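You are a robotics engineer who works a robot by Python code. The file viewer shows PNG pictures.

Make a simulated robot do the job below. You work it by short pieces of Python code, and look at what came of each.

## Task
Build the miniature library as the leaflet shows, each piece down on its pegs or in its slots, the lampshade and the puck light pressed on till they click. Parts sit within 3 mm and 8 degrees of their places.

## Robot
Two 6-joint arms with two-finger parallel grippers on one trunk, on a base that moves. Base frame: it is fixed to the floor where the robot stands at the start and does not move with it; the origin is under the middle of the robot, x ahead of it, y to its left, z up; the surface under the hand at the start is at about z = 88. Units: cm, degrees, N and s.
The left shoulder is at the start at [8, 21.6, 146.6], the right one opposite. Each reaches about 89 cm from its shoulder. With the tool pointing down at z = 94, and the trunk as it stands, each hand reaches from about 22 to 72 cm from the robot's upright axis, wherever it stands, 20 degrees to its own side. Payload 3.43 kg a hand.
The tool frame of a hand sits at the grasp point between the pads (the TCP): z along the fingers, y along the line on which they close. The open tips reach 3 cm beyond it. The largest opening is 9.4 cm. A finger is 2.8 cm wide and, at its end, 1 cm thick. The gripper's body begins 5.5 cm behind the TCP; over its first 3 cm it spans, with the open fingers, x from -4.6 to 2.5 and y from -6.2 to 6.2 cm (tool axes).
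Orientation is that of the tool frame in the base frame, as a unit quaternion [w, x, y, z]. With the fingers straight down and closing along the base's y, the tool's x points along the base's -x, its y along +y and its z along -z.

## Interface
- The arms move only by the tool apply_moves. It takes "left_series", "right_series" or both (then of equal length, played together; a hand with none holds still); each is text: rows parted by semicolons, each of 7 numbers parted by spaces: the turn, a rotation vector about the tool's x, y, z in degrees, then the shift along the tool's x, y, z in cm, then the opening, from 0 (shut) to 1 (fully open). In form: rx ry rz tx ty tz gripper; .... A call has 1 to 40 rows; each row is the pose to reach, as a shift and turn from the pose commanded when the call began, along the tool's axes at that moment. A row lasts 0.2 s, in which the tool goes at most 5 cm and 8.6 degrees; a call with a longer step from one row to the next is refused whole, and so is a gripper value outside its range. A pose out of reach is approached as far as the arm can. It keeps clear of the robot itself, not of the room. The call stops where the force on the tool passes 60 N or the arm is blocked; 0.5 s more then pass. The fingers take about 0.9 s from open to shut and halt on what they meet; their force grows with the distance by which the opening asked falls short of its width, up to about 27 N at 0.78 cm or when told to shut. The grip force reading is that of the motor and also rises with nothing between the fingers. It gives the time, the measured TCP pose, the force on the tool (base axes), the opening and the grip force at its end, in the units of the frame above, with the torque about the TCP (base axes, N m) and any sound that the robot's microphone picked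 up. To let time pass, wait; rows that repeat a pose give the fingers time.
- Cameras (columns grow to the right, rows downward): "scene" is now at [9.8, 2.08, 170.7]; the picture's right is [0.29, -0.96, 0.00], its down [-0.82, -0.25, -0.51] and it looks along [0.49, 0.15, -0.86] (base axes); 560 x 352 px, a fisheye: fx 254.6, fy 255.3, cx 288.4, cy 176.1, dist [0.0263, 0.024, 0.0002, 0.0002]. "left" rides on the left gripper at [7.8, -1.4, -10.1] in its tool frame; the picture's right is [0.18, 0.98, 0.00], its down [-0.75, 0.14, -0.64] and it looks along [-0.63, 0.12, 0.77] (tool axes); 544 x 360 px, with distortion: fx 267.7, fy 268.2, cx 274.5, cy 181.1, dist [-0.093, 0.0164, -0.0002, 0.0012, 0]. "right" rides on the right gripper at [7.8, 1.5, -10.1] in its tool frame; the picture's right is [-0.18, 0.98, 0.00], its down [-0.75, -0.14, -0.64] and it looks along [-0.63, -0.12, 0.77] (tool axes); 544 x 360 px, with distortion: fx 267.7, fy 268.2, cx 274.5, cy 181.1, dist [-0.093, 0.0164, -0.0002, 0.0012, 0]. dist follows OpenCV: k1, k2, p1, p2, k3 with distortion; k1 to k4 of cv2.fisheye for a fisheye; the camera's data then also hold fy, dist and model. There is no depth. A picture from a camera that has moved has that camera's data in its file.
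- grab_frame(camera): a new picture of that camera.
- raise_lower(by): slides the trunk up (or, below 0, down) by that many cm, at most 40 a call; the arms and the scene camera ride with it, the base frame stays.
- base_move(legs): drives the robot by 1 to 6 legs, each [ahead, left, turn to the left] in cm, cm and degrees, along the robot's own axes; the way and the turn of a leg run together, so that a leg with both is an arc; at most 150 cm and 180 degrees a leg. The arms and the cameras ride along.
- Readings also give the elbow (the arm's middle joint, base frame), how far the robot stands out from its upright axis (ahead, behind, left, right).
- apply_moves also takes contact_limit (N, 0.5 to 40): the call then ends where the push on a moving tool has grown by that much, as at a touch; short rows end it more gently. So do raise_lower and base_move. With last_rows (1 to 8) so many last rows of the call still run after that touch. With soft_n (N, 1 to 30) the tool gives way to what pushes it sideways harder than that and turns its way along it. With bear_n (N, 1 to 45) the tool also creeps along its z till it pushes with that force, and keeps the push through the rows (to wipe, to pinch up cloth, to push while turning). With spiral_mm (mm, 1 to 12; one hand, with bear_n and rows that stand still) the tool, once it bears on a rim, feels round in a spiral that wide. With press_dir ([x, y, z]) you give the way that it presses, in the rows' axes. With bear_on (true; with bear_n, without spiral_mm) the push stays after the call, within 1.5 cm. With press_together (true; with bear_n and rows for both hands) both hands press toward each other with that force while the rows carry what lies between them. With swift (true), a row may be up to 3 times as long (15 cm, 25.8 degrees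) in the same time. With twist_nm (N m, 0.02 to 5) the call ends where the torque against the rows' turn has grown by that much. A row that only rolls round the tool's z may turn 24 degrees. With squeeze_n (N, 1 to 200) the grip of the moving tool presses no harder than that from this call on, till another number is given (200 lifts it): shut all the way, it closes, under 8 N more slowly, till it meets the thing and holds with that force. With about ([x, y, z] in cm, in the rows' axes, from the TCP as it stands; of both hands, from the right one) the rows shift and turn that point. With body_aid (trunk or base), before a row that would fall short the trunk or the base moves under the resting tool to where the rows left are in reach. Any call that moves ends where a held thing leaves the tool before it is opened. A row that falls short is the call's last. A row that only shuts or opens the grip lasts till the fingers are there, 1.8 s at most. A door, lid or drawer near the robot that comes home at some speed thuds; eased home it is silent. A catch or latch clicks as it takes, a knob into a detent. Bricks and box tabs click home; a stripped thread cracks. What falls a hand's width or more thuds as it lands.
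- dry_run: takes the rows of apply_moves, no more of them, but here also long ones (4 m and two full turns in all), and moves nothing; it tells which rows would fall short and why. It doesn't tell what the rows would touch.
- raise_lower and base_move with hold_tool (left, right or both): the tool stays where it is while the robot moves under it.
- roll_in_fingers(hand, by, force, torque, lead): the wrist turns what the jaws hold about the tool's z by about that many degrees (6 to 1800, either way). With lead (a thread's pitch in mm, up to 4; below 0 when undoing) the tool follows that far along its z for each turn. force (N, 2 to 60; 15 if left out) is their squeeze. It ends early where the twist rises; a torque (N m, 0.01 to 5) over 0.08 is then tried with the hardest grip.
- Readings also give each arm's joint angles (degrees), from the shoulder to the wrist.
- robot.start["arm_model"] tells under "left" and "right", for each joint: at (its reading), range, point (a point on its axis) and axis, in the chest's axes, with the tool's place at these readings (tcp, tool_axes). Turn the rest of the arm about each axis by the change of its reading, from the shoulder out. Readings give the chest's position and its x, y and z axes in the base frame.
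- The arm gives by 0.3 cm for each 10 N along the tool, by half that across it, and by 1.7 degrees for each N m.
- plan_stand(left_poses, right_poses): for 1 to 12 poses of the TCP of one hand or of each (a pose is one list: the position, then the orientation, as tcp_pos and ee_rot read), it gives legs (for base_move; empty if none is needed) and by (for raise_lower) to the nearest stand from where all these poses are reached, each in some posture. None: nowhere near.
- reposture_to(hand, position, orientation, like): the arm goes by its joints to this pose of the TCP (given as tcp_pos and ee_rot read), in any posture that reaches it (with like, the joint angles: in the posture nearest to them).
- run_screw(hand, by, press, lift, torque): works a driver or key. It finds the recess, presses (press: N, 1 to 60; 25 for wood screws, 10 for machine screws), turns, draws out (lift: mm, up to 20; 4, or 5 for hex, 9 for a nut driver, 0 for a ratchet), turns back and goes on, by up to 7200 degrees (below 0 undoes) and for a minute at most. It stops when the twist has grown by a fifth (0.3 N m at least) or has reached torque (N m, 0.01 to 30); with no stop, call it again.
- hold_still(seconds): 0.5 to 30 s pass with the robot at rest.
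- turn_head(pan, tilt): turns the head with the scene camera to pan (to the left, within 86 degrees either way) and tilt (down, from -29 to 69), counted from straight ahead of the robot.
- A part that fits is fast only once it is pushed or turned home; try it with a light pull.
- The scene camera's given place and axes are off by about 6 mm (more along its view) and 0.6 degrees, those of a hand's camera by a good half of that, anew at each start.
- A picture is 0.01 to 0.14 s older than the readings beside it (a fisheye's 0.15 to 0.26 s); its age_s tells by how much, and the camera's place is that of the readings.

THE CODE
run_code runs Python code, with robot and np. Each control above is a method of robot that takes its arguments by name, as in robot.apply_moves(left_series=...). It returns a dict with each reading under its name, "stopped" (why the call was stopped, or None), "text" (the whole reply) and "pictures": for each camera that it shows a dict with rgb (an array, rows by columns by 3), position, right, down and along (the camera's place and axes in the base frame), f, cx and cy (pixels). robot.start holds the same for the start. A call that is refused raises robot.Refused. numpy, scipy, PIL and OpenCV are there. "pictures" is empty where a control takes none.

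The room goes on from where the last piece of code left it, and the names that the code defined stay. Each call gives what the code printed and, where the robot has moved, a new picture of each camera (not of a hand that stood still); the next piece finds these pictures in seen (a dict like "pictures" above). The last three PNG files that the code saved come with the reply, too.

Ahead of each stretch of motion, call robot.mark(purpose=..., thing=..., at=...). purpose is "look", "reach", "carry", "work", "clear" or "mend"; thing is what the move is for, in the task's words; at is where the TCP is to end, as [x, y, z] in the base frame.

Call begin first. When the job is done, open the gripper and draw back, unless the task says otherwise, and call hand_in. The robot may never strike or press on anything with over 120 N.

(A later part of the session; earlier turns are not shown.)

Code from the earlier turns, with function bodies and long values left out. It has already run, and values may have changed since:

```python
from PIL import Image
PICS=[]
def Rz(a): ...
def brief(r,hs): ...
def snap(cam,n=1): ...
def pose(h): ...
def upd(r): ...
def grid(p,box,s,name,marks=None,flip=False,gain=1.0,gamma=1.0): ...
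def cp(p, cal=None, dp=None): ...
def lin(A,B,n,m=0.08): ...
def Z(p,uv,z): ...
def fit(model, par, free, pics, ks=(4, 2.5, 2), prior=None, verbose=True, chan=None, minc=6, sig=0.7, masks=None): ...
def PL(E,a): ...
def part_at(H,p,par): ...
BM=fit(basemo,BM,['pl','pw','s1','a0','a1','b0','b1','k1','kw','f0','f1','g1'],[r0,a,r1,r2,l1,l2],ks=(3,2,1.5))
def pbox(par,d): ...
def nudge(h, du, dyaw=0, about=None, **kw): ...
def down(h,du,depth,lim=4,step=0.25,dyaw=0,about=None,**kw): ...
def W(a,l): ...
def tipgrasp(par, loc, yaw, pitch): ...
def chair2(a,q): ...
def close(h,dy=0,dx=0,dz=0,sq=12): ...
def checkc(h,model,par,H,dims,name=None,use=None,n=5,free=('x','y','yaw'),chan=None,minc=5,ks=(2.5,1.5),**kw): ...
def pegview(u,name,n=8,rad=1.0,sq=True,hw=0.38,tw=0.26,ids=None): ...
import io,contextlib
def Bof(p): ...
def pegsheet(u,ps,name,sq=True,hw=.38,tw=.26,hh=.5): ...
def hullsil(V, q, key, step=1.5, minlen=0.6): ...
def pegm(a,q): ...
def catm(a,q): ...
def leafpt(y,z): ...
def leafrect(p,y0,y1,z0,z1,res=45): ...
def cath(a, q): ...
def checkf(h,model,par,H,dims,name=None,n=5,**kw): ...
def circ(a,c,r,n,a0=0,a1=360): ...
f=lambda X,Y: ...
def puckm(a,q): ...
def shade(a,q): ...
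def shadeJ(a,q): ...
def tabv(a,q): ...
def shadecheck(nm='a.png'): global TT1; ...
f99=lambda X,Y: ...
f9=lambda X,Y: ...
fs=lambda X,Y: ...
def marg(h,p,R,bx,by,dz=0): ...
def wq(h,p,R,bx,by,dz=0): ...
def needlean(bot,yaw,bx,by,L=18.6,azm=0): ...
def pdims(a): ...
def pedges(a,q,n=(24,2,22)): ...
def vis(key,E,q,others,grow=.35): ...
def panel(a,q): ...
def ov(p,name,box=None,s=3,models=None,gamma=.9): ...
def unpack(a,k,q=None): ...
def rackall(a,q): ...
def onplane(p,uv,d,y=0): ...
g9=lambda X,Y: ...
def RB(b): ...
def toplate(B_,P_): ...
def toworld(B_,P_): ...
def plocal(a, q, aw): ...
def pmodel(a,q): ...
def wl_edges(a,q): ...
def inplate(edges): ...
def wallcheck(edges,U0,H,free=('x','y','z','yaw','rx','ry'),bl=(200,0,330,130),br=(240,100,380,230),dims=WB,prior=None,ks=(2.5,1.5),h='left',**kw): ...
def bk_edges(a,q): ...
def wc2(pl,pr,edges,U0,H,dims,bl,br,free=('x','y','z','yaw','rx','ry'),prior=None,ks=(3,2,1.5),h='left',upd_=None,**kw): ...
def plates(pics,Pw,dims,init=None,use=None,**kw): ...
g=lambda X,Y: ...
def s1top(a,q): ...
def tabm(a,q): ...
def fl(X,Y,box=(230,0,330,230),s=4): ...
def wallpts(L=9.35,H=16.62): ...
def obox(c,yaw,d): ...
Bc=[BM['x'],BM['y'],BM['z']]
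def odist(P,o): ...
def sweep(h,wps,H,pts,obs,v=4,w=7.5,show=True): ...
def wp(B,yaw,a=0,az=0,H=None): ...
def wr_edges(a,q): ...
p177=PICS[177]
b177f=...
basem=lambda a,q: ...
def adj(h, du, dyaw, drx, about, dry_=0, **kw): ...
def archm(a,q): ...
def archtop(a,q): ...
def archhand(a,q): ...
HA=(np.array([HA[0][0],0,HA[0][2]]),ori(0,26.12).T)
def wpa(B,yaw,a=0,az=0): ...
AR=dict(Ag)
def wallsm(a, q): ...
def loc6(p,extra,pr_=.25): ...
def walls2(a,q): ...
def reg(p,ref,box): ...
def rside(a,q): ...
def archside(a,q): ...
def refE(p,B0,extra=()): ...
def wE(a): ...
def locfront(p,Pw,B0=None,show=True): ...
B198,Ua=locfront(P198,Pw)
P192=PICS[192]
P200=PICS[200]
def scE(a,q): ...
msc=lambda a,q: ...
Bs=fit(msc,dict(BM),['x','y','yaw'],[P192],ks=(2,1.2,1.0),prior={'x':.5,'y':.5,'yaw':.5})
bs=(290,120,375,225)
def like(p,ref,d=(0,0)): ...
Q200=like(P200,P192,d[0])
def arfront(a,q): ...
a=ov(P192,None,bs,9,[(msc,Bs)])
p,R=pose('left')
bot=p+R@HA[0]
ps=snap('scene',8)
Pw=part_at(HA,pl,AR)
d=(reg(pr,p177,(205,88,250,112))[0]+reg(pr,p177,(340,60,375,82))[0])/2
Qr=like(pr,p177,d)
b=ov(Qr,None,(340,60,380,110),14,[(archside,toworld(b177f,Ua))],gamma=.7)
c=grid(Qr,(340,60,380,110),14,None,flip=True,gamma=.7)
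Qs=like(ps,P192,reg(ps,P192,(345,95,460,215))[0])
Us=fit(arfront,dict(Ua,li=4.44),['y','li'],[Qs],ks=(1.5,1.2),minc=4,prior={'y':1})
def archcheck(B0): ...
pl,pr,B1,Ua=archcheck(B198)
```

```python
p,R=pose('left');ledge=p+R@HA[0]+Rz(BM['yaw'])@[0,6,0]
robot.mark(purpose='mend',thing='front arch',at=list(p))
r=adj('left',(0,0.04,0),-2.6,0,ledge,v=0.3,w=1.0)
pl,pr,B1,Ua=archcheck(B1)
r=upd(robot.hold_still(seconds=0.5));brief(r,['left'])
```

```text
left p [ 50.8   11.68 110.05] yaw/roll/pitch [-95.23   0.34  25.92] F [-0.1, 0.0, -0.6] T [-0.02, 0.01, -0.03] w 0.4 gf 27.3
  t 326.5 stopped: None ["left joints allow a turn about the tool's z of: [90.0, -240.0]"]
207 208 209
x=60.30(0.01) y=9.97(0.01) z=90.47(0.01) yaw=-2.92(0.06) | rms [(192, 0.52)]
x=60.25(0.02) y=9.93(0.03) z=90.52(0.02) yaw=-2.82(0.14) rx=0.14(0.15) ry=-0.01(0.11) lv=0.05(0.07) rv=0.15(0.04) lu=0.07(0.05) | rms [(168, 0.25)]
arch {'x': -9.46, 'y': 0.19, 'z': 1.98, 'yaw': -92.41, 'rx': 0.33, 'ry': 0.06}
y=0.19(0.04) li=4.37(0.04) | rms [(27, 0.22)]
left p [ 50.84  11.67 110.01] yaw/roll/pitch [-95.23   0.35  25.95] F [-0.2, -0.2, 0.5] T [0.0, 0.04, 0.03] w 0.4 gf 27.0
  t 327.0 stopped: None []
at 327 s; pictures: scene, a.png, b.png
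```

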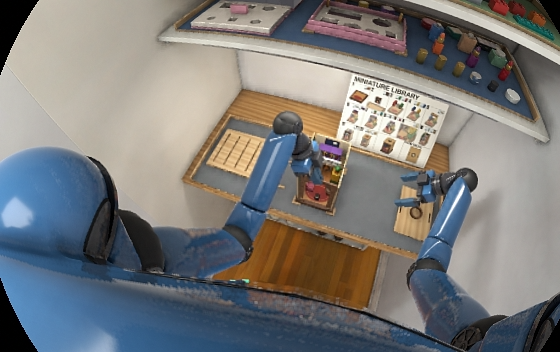

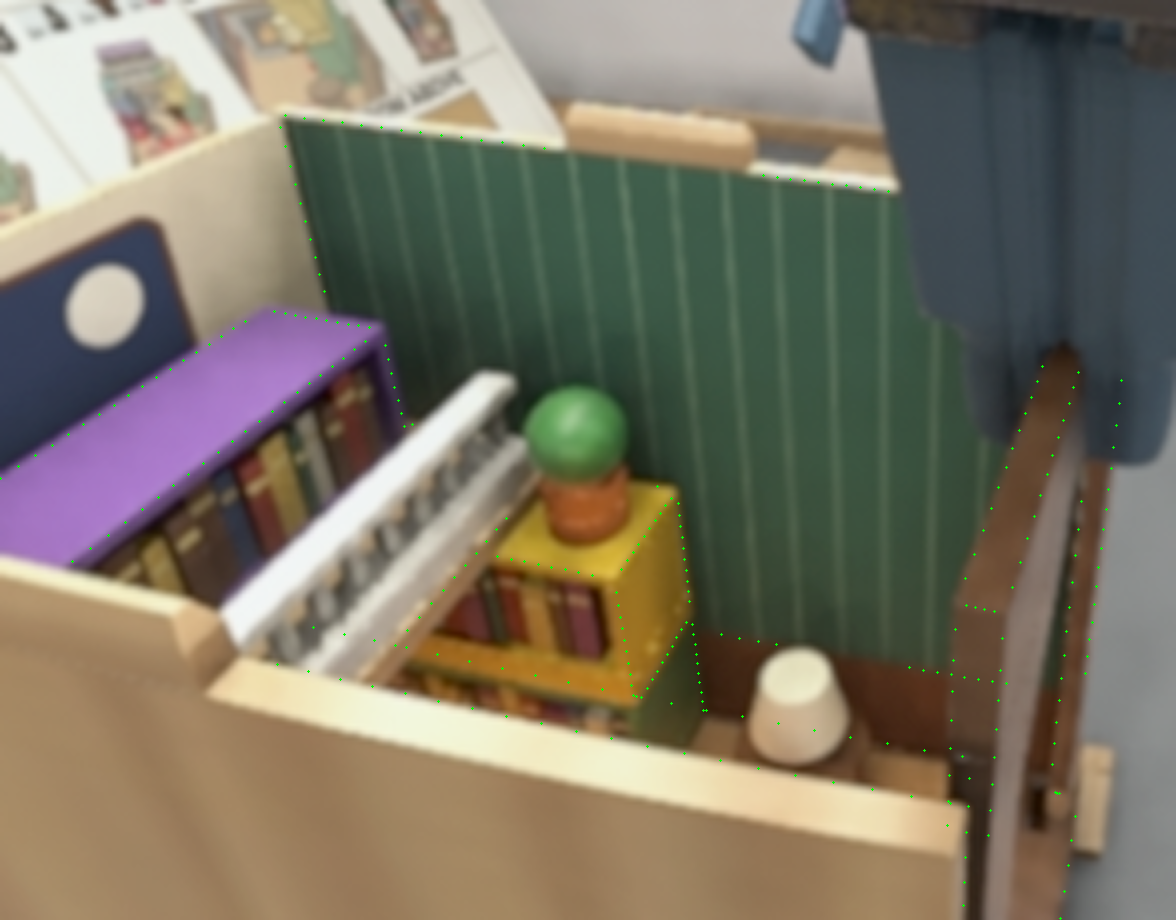

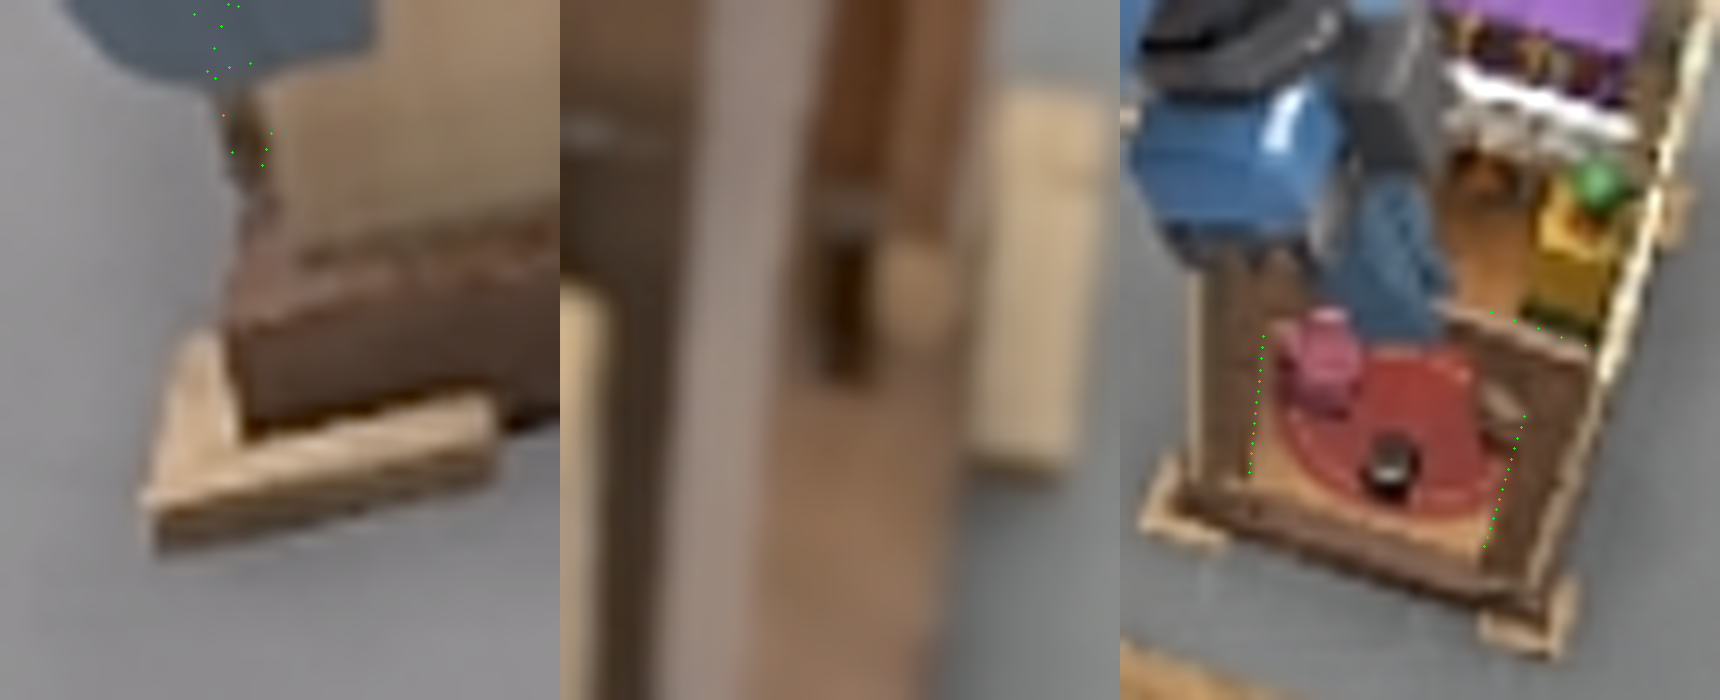

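```python
p,R=pose('left');ledge=p+R@HA[0]+Rz(BM['yaw'])@[0,6,0]
robot.mark(purpose='carry',thing='front arch',at=list(p+[0.3,0,-1.9]))
r=adj('left',(0.03,-0.04,-0.1),2.45,0,ledge,v=0.3,w=1.0,contact_limit=2.5)
pl,pr,B1,Ua=archcheck(B1)
```

```text
left p [ 51.21  11.6  110.  ] yaw/roll/pitch [-92.99   0.36  25.96] F [0.0, 0.7, -0.2] T [0.0, 0.02, 0.02] w 0.4 gf 27.1
  t 328.1 stopped: None ["left joints allow a turn about the tool's z of: [100.0, -240.0]"]
210 211 212
x=60.43(0.01) y=9.83(0.01) z=90.54(0.01) yaw=-2.95(0.05) | rms [(194, 0.49)]
x=60.38(0.02) y=9.83(0.03) z=90.61(0.02) yaw=-2.81(0.13) rx=0.11(0.13) ry=-0.19(0.12) lv=0.04(0.05) rv=0.18(0.04) lu=0.12(0.05) | rms [(175, 0.31)]
arch {'x': -9.13, 'y': 0.21, 'z': 1.87, 'yaw': -90.18, 'rx': 0.17, 'ry': 0.04}
y=0.20(0.04) li=4.43(0.04) | rms [(30, 0.25)]
at 328 s; pictures: scene, a.png, b.png
```

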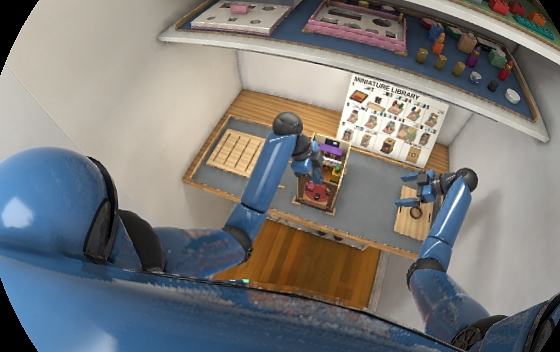

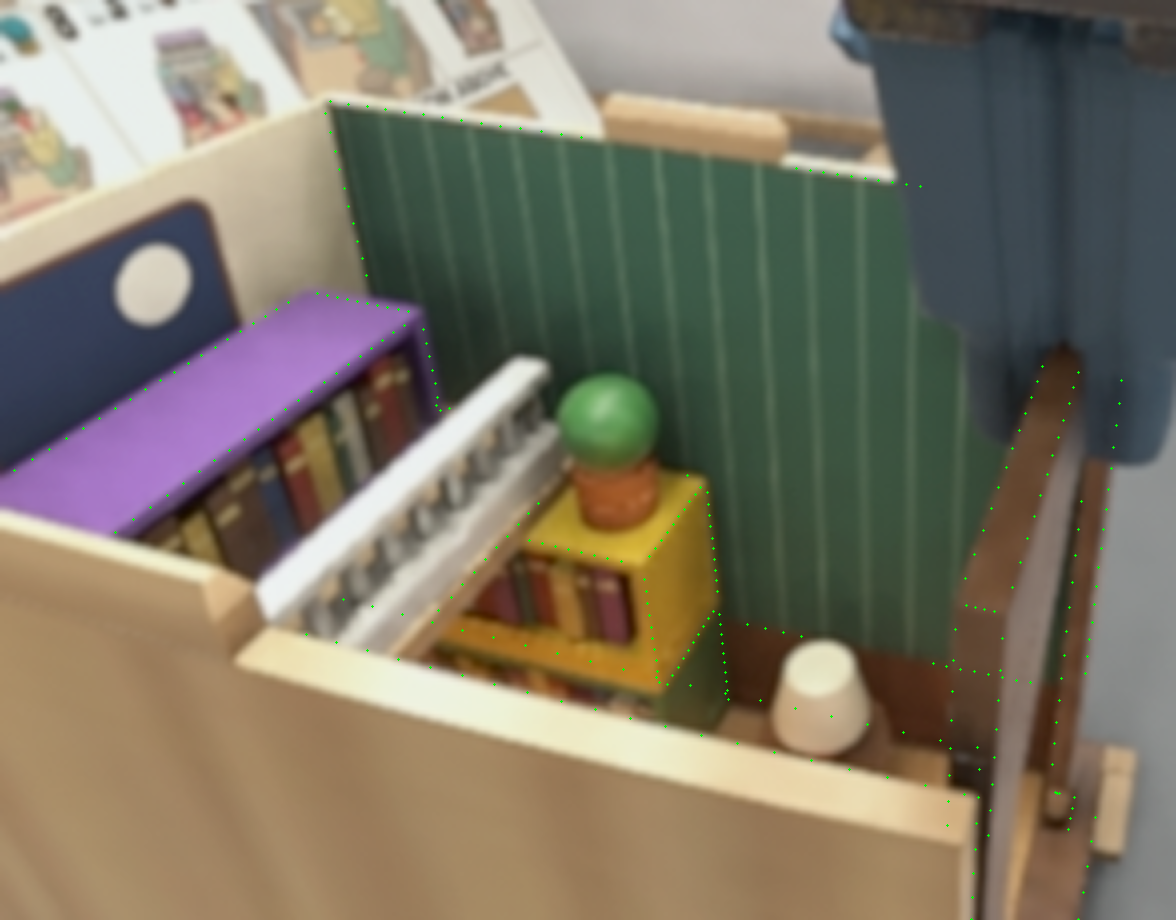

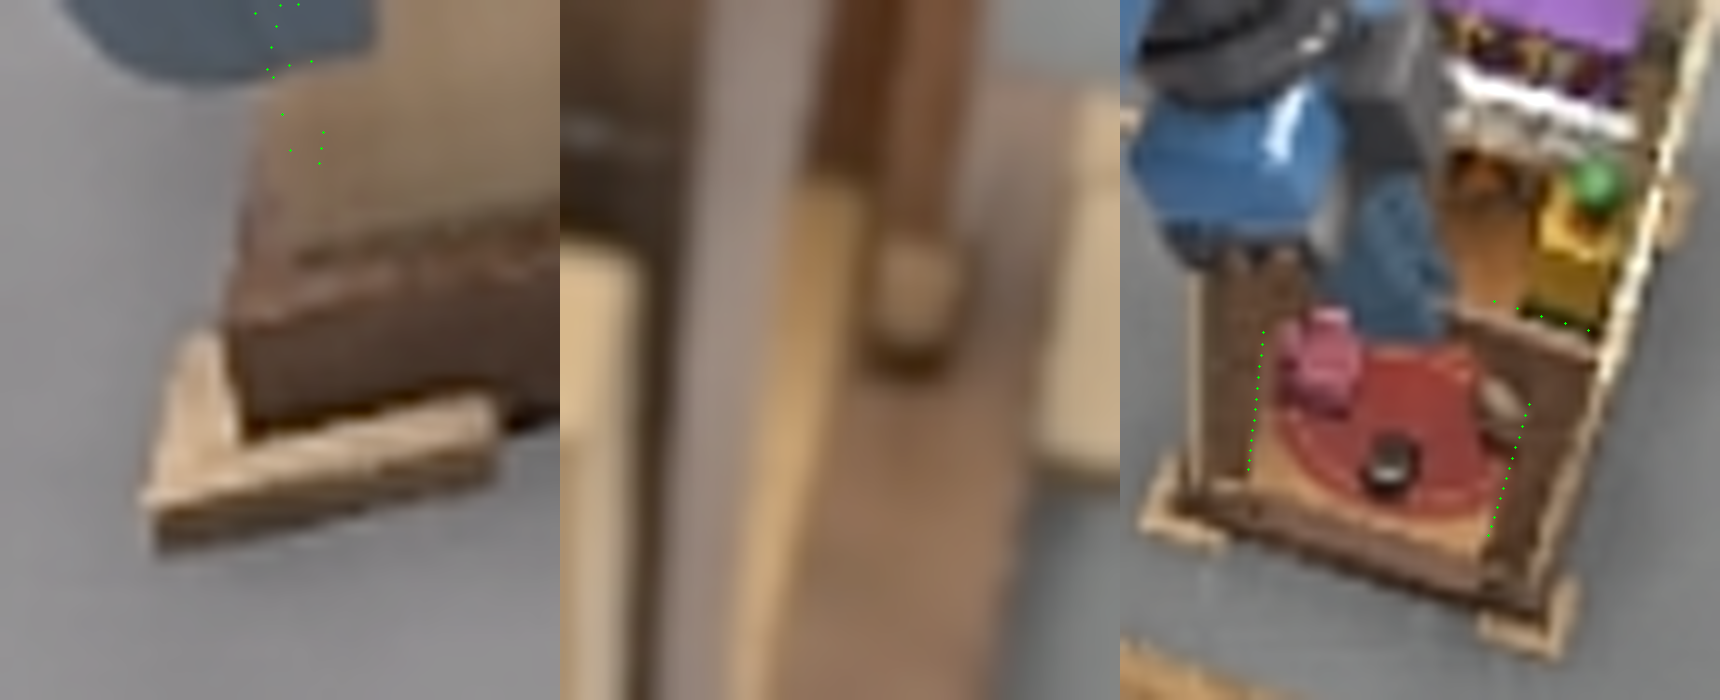

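```python
r=down('left',(-0.02,-0.14),2.3,lim=4,step=0.3)
pl,pr,B1,Ua=archcheck(B1)
```

```text
left p [ 51.17  11.55 109.43] yaw/roll/pitch [-92.93   0.16  25.83] F [0.2, 1.5, 0.2] T [0.1, 0.05, 0.08] w 0.4 gf 26.6
  t 329.6 stopped: stopped in row 5 (left hand): the force on the tool changed by as much as was asked; the commanded pose now lies on the row's line, as far along as the tool got ["left joints allow a turn about the tool's z of: [100.0, -240.0]", "stopped in row 5 (left hand): the force on the tool changed by as much as was asked; the commanded pose now lies on the row's line, as far along as the tool got"]
213 214 215
x=60.34(0.01) y=9.95(0.01) z=90.79(0.01) yaw=-3.43(0.05) | rms [(176, 0.51)]
x=60.26(0.02) y=9.93(0.03) z=90.84(0.02) yaw=-2.36(0.14) rx=0.13(0.13) ry=-0.54(0.12) lv=0.16(0.05) rv=-0.10(0.03) lu=0.30(0.04) | rms [(174, 0.24)]
arch {'x': -9.11, 'y': 0.18, 'z': 1.12, 'yaw': -90.56, 'rx': -0.38, 'ry': 0.15}
y=0.10(0.04) li=4.43(0.04) | rms [(29, 0.26)]
at 330 s; pictures: scene, left, a.png, b.png
```

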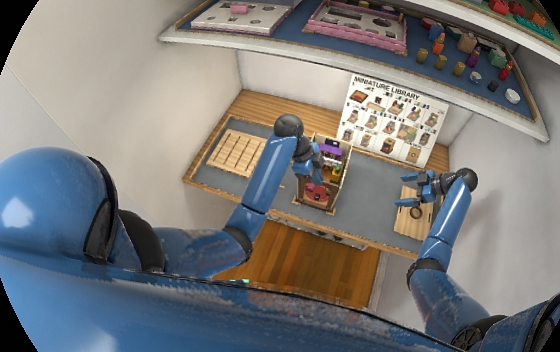

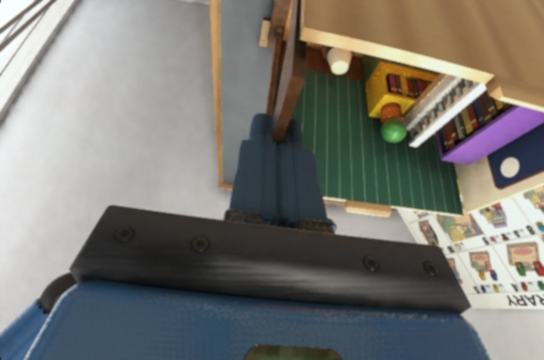

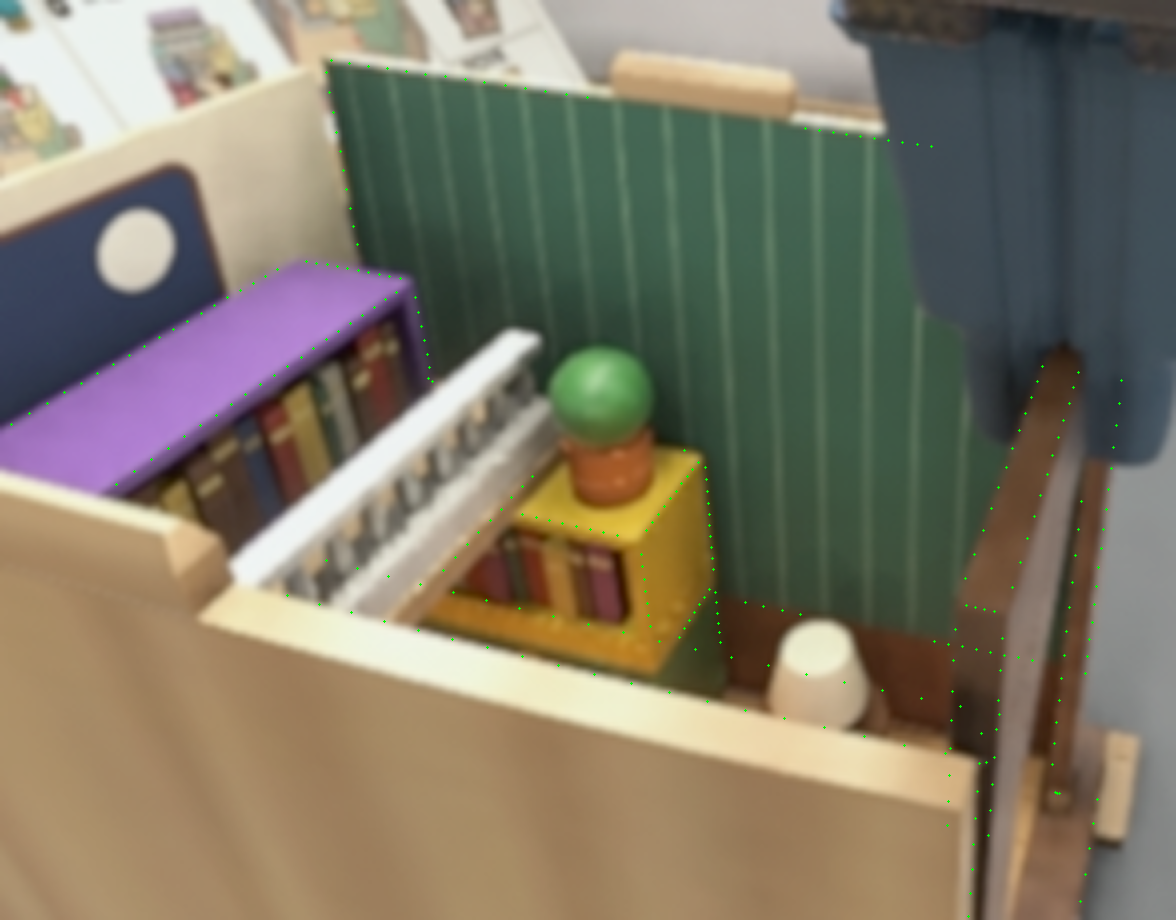

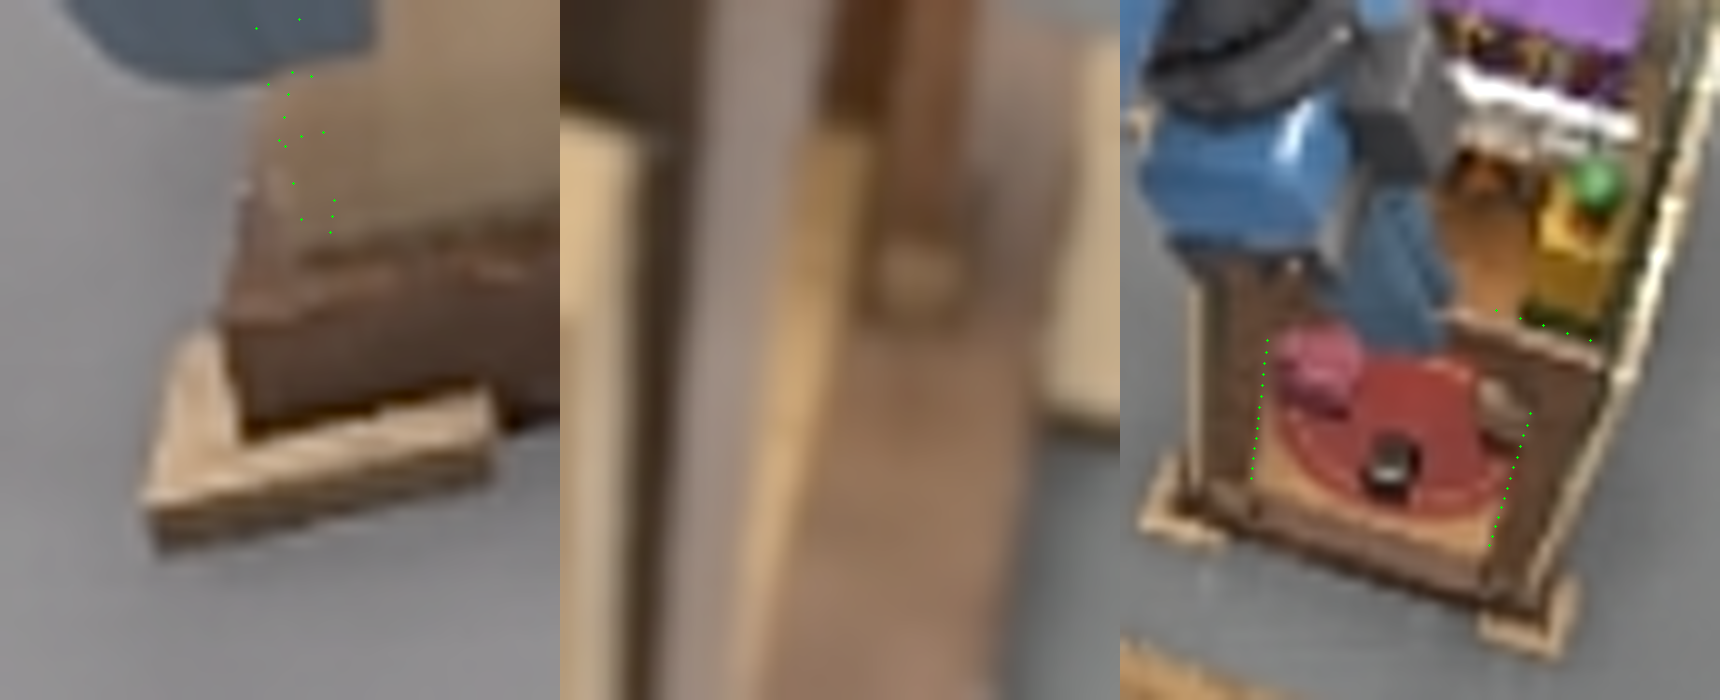

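```python
def leanfit(p,lv=0,rv=0,name=None):
    Pw=part_at(HA,p,AR);ex=[pbox(Pw,(-6,6,-.2,.2,0,16.4))]
    B0=dict(B198,WH=16.5,lv=lv,rv=rv,lu=0);EE=refE(p,B0,ex)
    with contextlib.redirect_stdout(io.StringIO()):
        B0=fit(lambda a,q:PL(EE,a),B0,['x','y','z'],[p],ks=(4,2),prior={'x':.3,'y':.15,'z':.3},minc=4)
    m=lambda a,q:PL(np.vstack([EE,wE(a)]),a)
    B1=fit(m,B0,['x','y','z','yaw','lv','rv','lu'],[p],ks=(8,3,1.5),prior={'x':.3,'y':.1,'z':.3,'yaw':.3,'lv':.5,'rv':.5,'lu':.1},minc=4)
    if name: ov(p,name,(250,0,544,230),4,[(m,B1),(archhand,Pw)],gamma=.8)
    U=toplate(B1,Pw);print('  arch',{k:round(float(U[k]),2) for k in('x','y','z','yaw','rx','ry')});return B1
for i,lv,rv in((198,0,0),(207,.2,0),(210,.3,0),(213,.4,-.4)): leanfit(PICS[i],lv,rv,'a.png' if i==213 else None)
ims=[grid(PICS[i],(290,120,375,225),7,None) for i in(200,212,215)];Image.fromarray(np.hstack(ims)).save('b.png')
ims=[grid(PICS[i],(200,55,380,130),6,None,flip=True,gamma=.75) for i in(199,214)];Image.fromarray(np.vstack(ims)).save('c.png')
```

```text
x=60.32(0.02) y=9.88(0.03) z=90.69(0.02) yaw=-2.72(0.08) lv=0.12(0.02) rv=0.26(0.04) lu=-0.07(0.03) | rms [(195, 0.39)]
  arch {'x': -10.16, 'y': 0.13, 'z': 1.67, 'yaw': -90.2, 'rx': -0.27, 'ry': -0.02}
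x=60.25(0.02) y=9.87(0.03) z=90.54(0.02) yaw=-2.65(0.09) lv=0.18(0.02) rv=0.27(0.04) lu=0.14(0.03) | rms [(182, 0.38)]
  arch {'x': -9.46, 'y': 0.29, 'z': 1.99, 'yaw': -92.58, 'rx': 0.19, 'ry': -0.09}
x=60.37(0.02) y=9.78(0.03) z=90.62(0.02) yaw=-2.75(0.09) lv=0.16(0.02) rv=0.27(0.04) lu=0.12(0.03) | rms [(189, 0.4)]
  arch {'x': -9.13, 'y': 0.28, 'z': 1.85, 'yaw': -90.24, 'rx': 0.2, 'ry': -0.12}
x=60.23(0.02) y=9.93(0.03) z=90.85(0.02) yaw=-2.37(0.09) lv=0.26(0.03) rv=-0.17(0.04) lu=0.23(0.03) | rms [(182, 0.36)]
  arch {'x': -9.08, 'y': 0.19, 'z': 1.05, 'yaw': -90.56, 'rx': 0.0, 'ry': 0.01}
at 330 s; pictures: a.png, b.png, c.png
```

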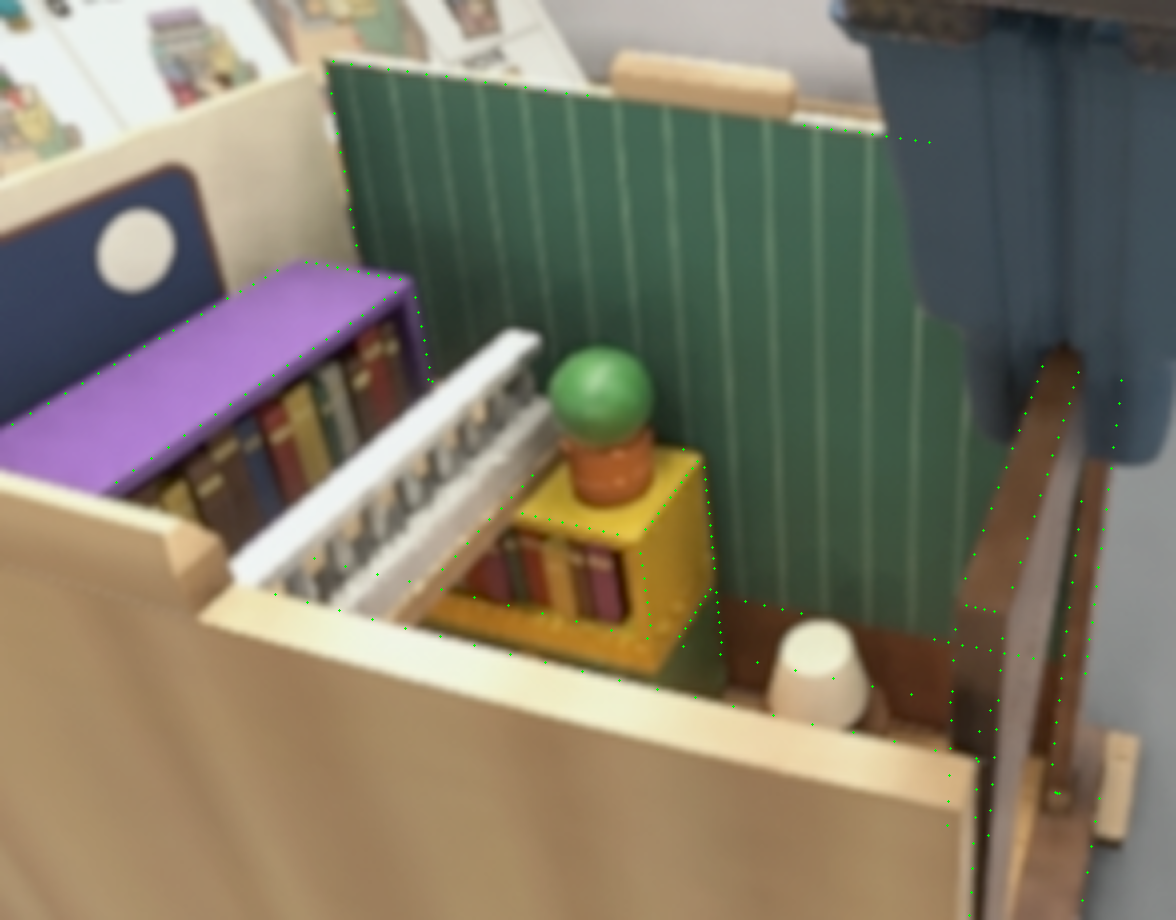

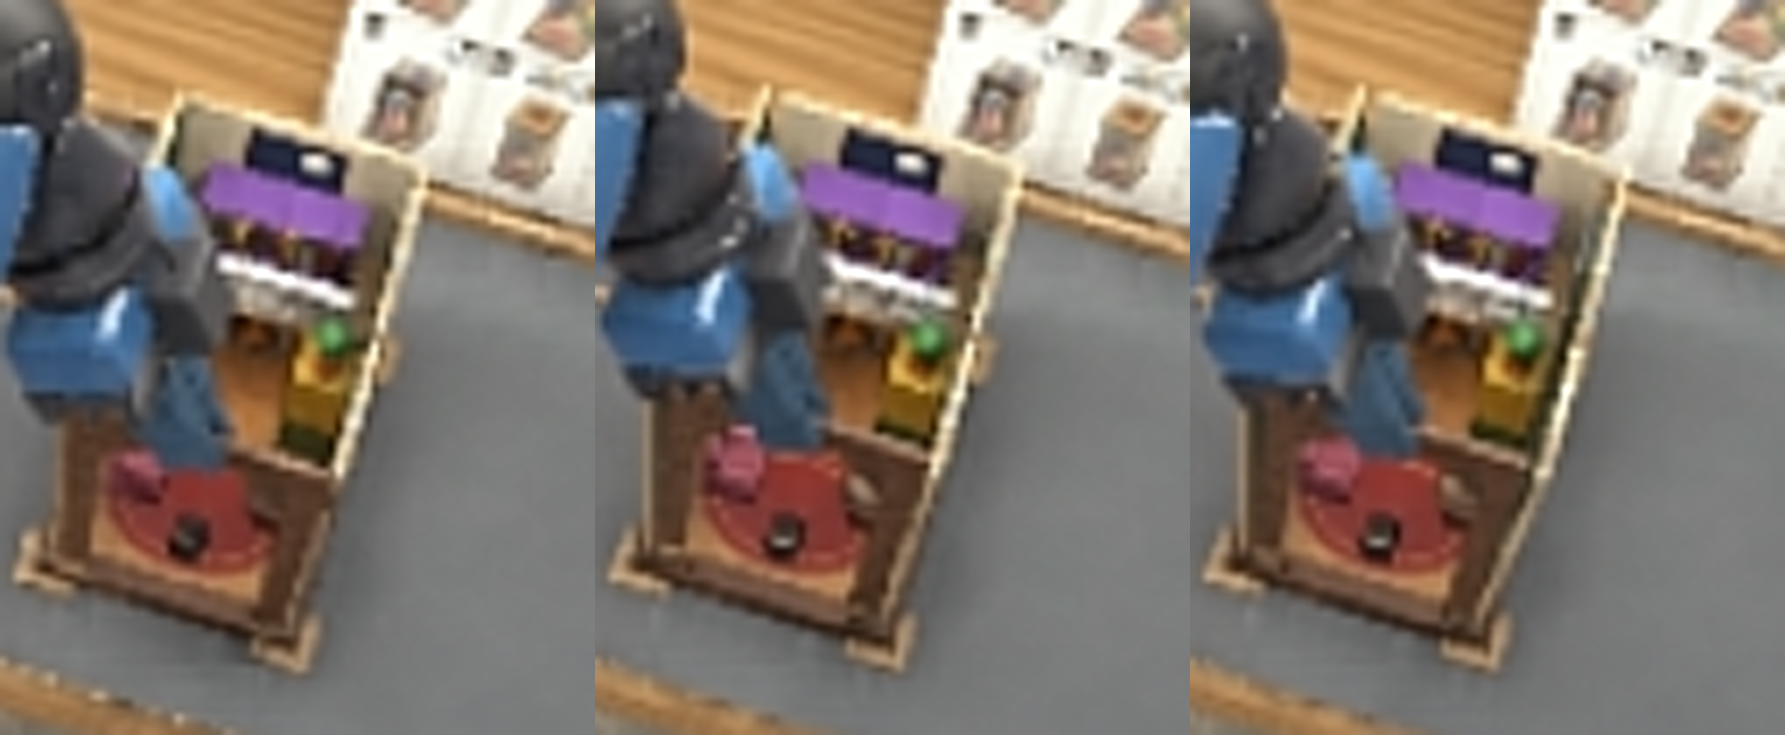

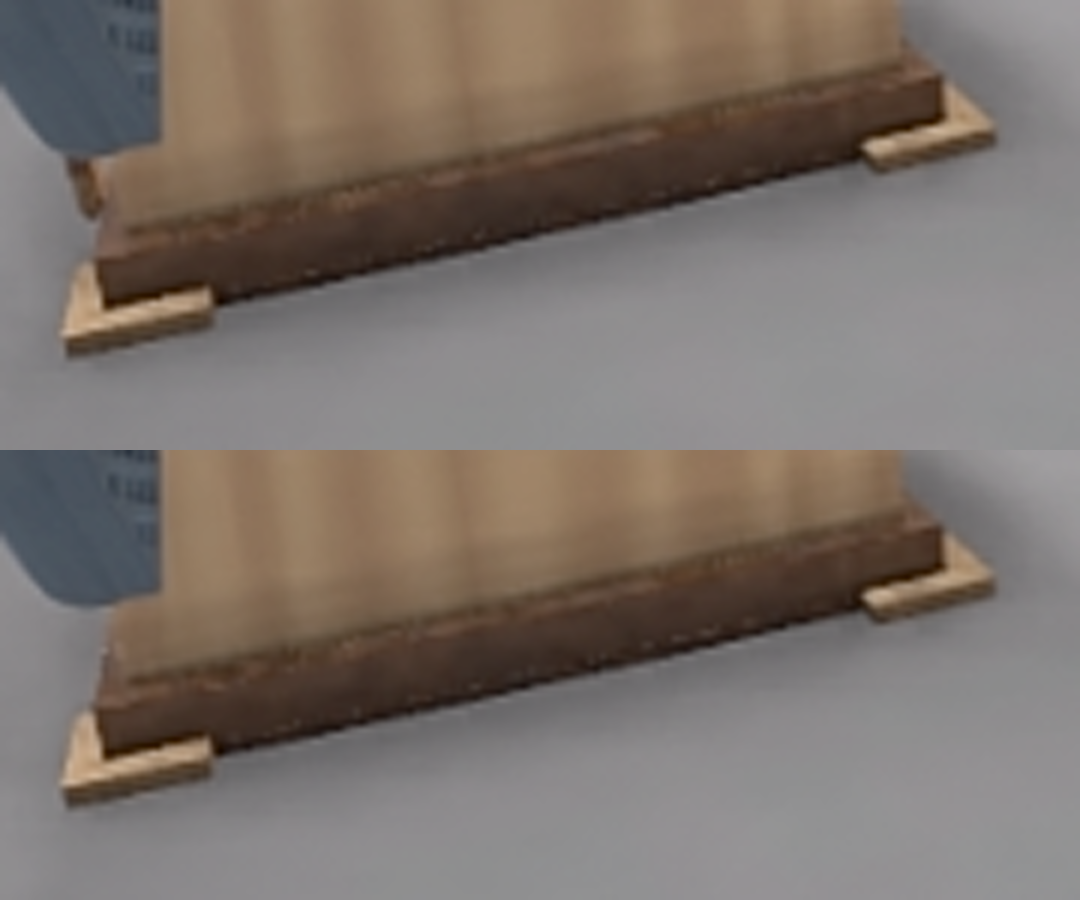

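```python
robot.mark(purpose='work',thing='front arch',at=list(pose('left')[0]-[0,0,1.2]))
r=down('left',(0.0,0.04),1.7,lim=8,step=0.2)
pl,pr,B1,Ua=archcheck(B1);leanfit(pl,.2,0);
ims=[grid(PICS[i],(290,120,375,225),7,None) for i in(200,215,len(PICS)-1)];Image.fromarray(np.hstack(ims)).save('c.png')
```

```text
left p [ 51.14  11.65 108.31] yaw/roll/pitch [-92.83   0.28  26.11] F [-0.1, 0.4, 1.2] T [-0.03, 0.03, 0.04] w 0.4 gf 27.2
  t 331.7 stopped: stopped in row 8 (left hand): the force on the tool changed by as much as was asked; the commanded pose now lies on the row's line, as far along as the tool got ["left joints allow a turn about the tool's z of: [100.0, -240.0]", "stopped in row 8 (left hand): the force on the tool changed by as much as was asked; the commanded pose now lies on the row's line, as far along as the tool got"]
216 217 218
x=60.36(0.01) y=9.78(0.02) z=90.59(0.01) yaw=-2.71(0.05) | rms [(139, 0.45)]
x=60.28(0.03) y=9.87(0.03) z=90.63(0.02) yaw=-2.34(0.15) rx=0.21(0.10) ry=-0.61(0.12) lv=0.01(0.04) rv=-0.08(0.03) lu=0.14(0.04) | rms [(132, 0.27)]
arch {'x': -9.13, 'y': 0.25, 'z': 0.22, 'yaw': -90.49, 'rx': -0.33, 'ry': -0.21}
y=0.09(0.04) li=4.42(0.04) | rms [(30, 0.19)]
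x=60.22(0.02) y=9.93(0.03) z=90.67(0.02) yaw=-2.62(0.09) lv=0.24(0.03) rv=-0.11(0.04) lu=0.18(0.03) | rms [(159, 0.36)]
  arch {'x': -9.07, 'y': 0.15, 'z': 0.11, 'yaw': -90.21, 'rx': 0.12, 'ry': -0.27}
at 332 s; pictures: scene, left, a.png, b.png, c.png
```

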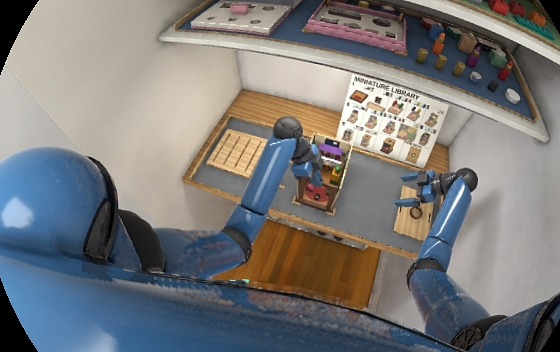

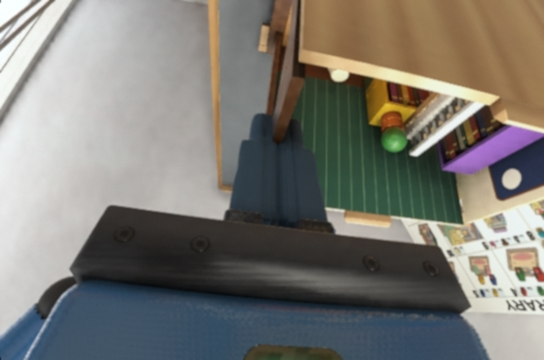

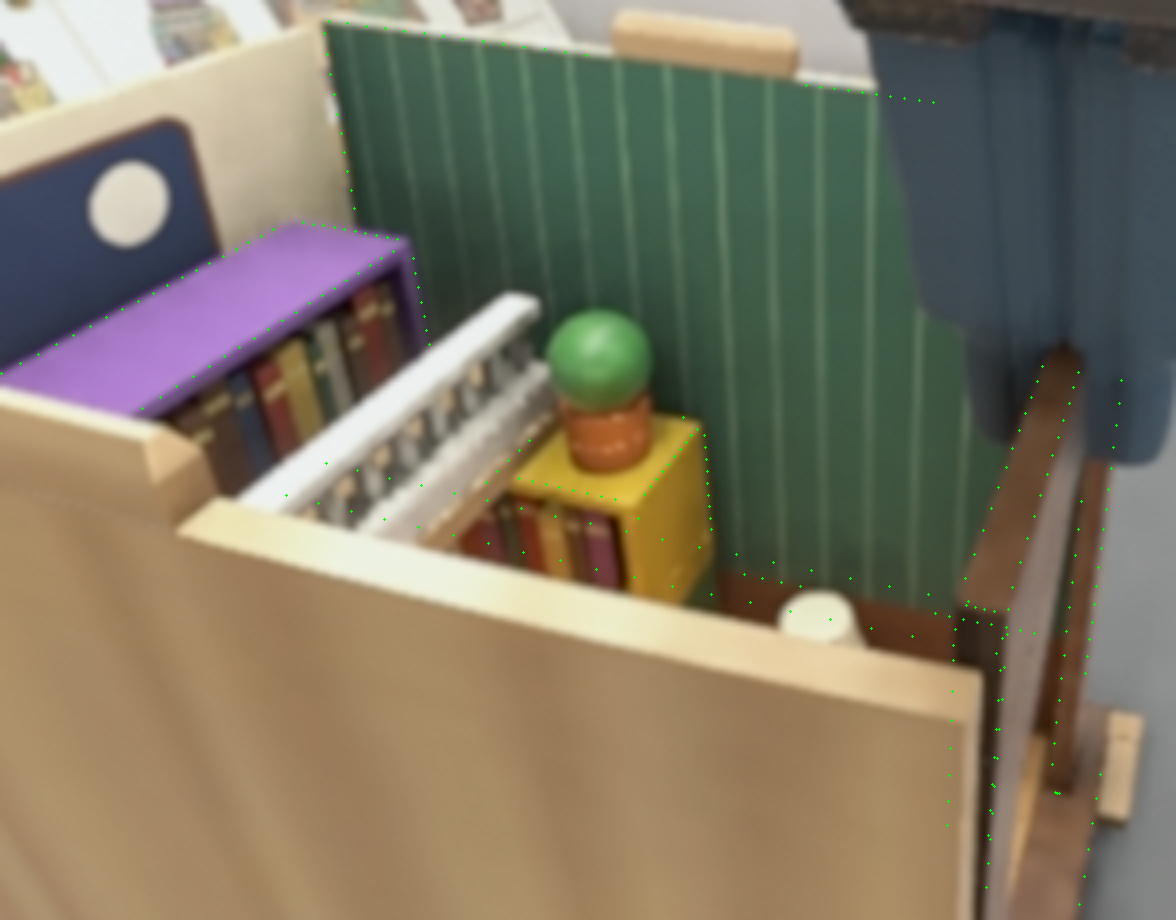

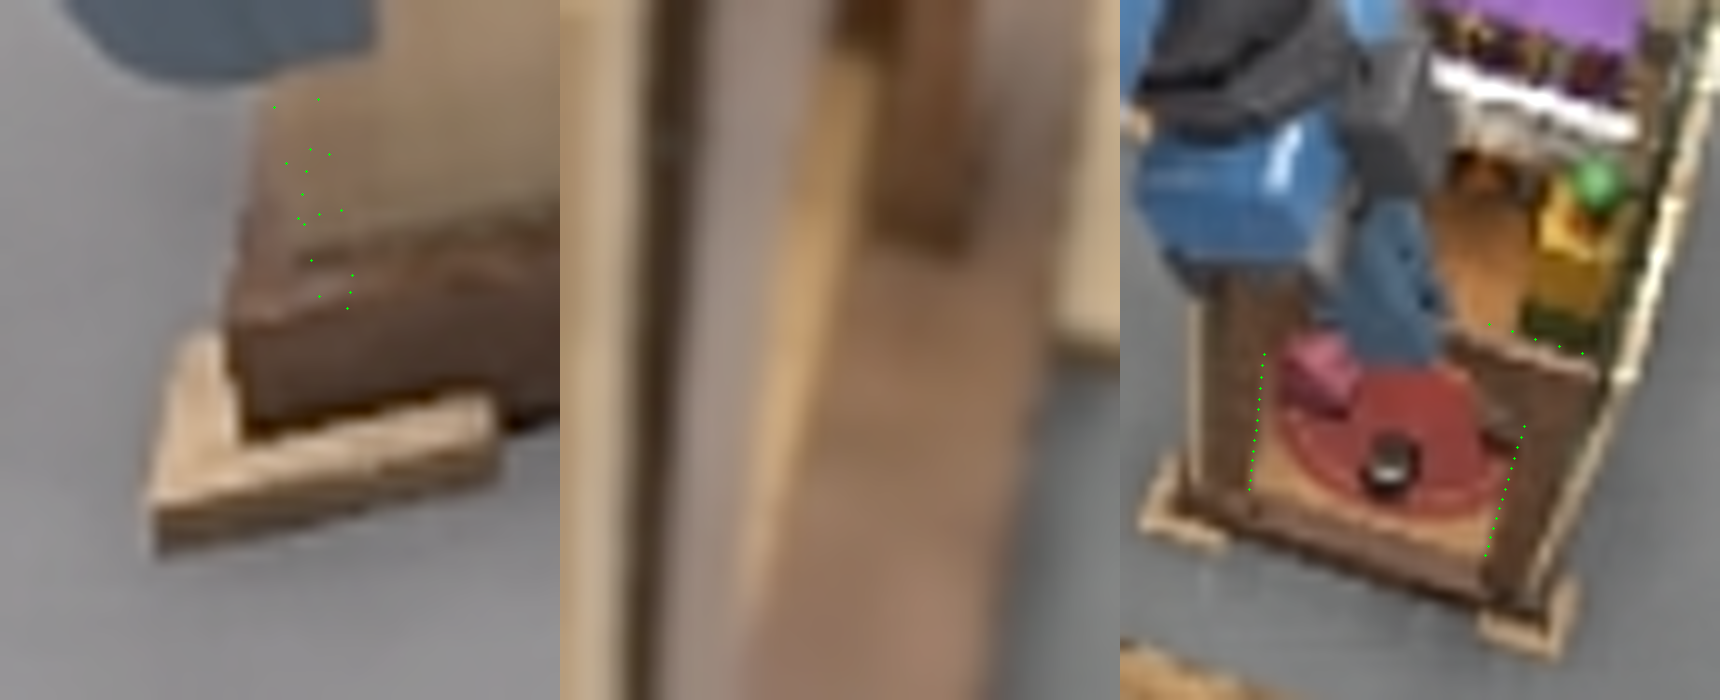

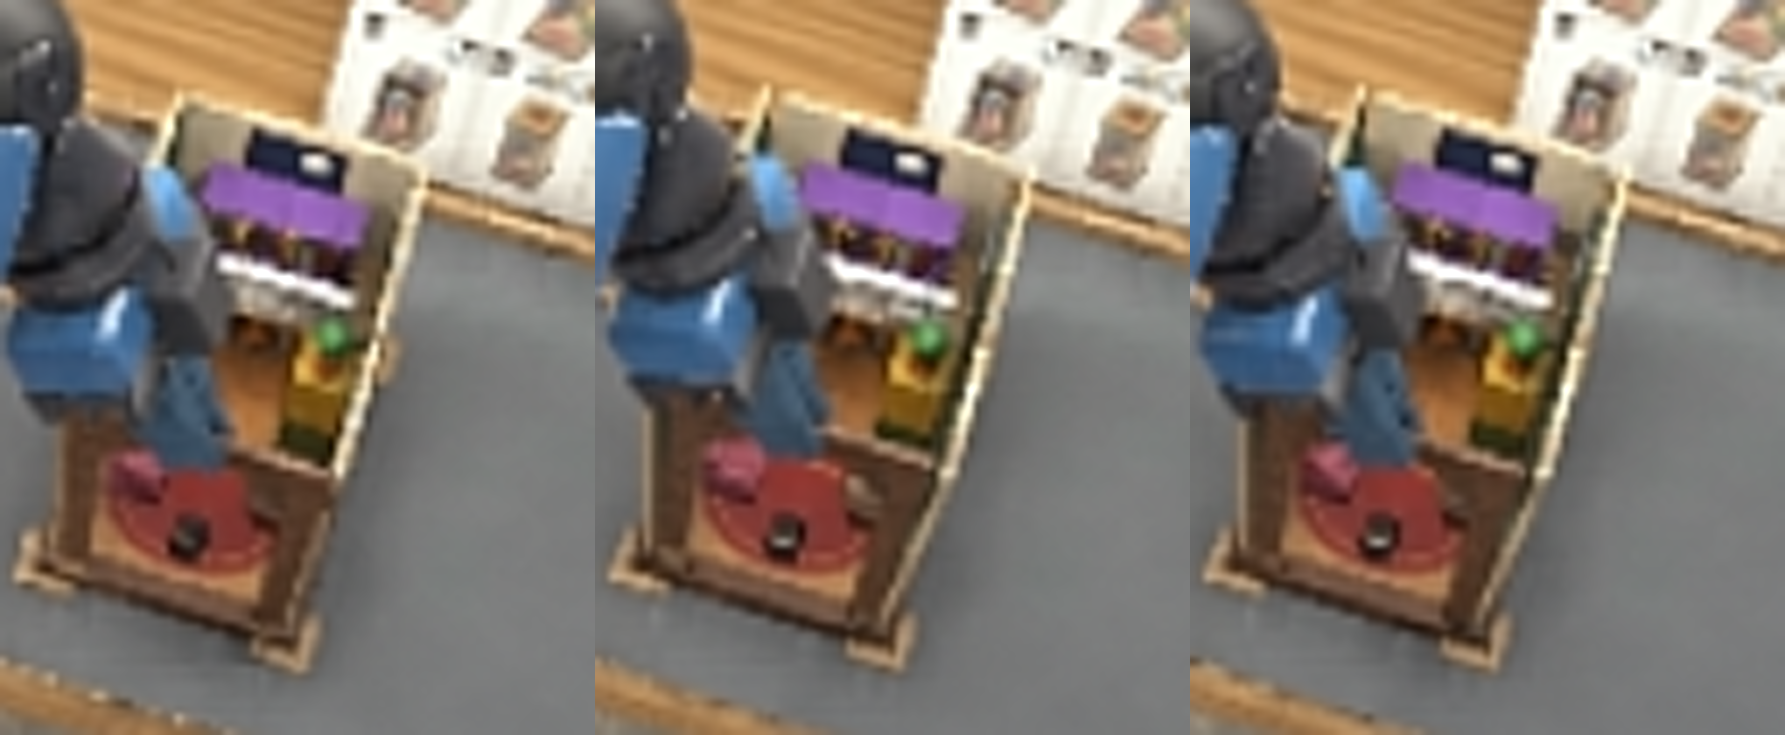

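```python
bl=(250,0,544,230)
def platefit(p,B0=None,ex=None,free=('x','y','z')):
    ex=ex if ex is not None else [pbox(part_at(HA,p,AR),(-6,6,-.2,.2,0,16.4))]
    B0=dict(B0 or B198,rx=0,ry=0,yaw=-2.65);EE=refE(p,B0,ex)
    return fit(lambda a,q:PL(EE,a),B0,list(free),[p],ks=(4,2,1.5),prior={'x':.3,'y':.04,'z':.3},minc=4)
for i,c in ((198,((892,728),(882,771))),(207,((963,803),(955,850))),(210,((975,797),(962,843))),(213,((975,760),(960,808))),(216,((981,672),(968,718)))):
    p=PICS[i];B=platefit(p,dict(B198,y=9.9))
    print(i,[np.round((Z(p,fl(*x,bl),B['z']+16.5)-[B['x'],B['y'],B['z']])@Rz(B['yaw']),2) for x in c],np.round((cp(p)['position']-[B['x'],B['y'],B['z']])@Rz(B['yaw']),2))
# scene: wall top lines
def sctop(a,q):
    H=16.5;l0,l1,r0,r1=a['l0'],a['l1'],a['r0'],a['r1'];f=lambda u,a0,a1:a0+(a1-a0)*(u+9.35)/18.7
    E=[]
    for s in(-1,1):
        for u0,u1 in((-9,-2.6),(2.6,8.3)):
            E.append(lin((u0,-6.35+s*a['t']+f(u0,r0,r1),H),(u1,-6.35+s*a['t']+f(u1,r0,r1),H),12,0))
            if a['full'] or u0>0: E.append(lin((u0 if a['full'] else 6.3,6.35+s*a['t']+f(u0,l0,l1),H),(u1,6.35+s*a['t']+f(u1,l0,l1),H),12,0))
    return PL(np.vstack(E),Bs)
for i in(192,200,212,215,218):
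    Q=like(PICS[i],P192,reg(PICS[i],P192,(345,95,460,215))[0])
    S=fit(lambda a,q:sctop(dict(a,l0=a['l1']),q),dict(l0=0,l1=0 if i<210 else .3,r0=0 if i<215 else -.4,r1=0 if i<215 else -.4,t=.3,full=i==192),['l1','r0','r1'],[Q],ks=(1.5,1.2,1),minc=4)
```

```text
x=60.21(0.02) y=10.20(0.03) z=90.79(0.02) | rms [(106, 0.54)]
198 [array([-9.26,  5.89, 16.5 ]), array([-9.31,  6.34, 16.5 ])] [-11.29  12.29  24.93]
x=60.17(0.02) y=10.10(0.04) z=90.59(0.02) | rms [(108, 0.55)]
207 [array([-9.22,  6.48, 16.5 ]), array([-9.25,  6.94, 16.5 ])] [-10.31  12.6   25.27]
x=60.31(0.01) y=9.90(0.03) z=90.67(0.02) | rms [(116, 0.45)]
210 [array([-9.28,  6.63, 16.5 ]), array([-9.27,  7.08, 16.5 ])] [-10.5   12.7   25.14]
x=60.24(0.02) y=9.95(0.04) z=90.83(0.02) | rms [(107, 0.46)]
213 [array([-9.27,  6.71, 16.5 ]), array([-9.26,  7.17, 16.5 ])] [-10.46  12.59  24.43]
x=60.13(0.03) y=10.24(0.04) z=90.73(0.03) | rms [(80, 0.56)]
216 [array([-9.2 ,  6.49, 16.5 ]), array([-9.21,  6.94, 16.5 ])] [-10.41  12.42  23.35]
l1=0.07(0.03) r0=0.11(0.05) r1=0.13(0.06) | rms [(94, 0.37)]
l1=0.22(0.04) r0=0.17(0.05) r1=0.13(0.06) | rms [(70, 0.3)]
l1=0.03(0.04) r0=0.12(0.05) r1=0.16(0.06) | rms [(68, 0.28)]
l1=0.01(0.04) r0=-0.46(0.05) r1=-0.49(0.05) | rms [(68, 0.24)]
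l1=0.08(0.04) r0=-0.45(0.05) r1=-0.49(0.05) | rms [(71, 0.27)]
at 332 s; pictures: none, as the robot has not moved
```

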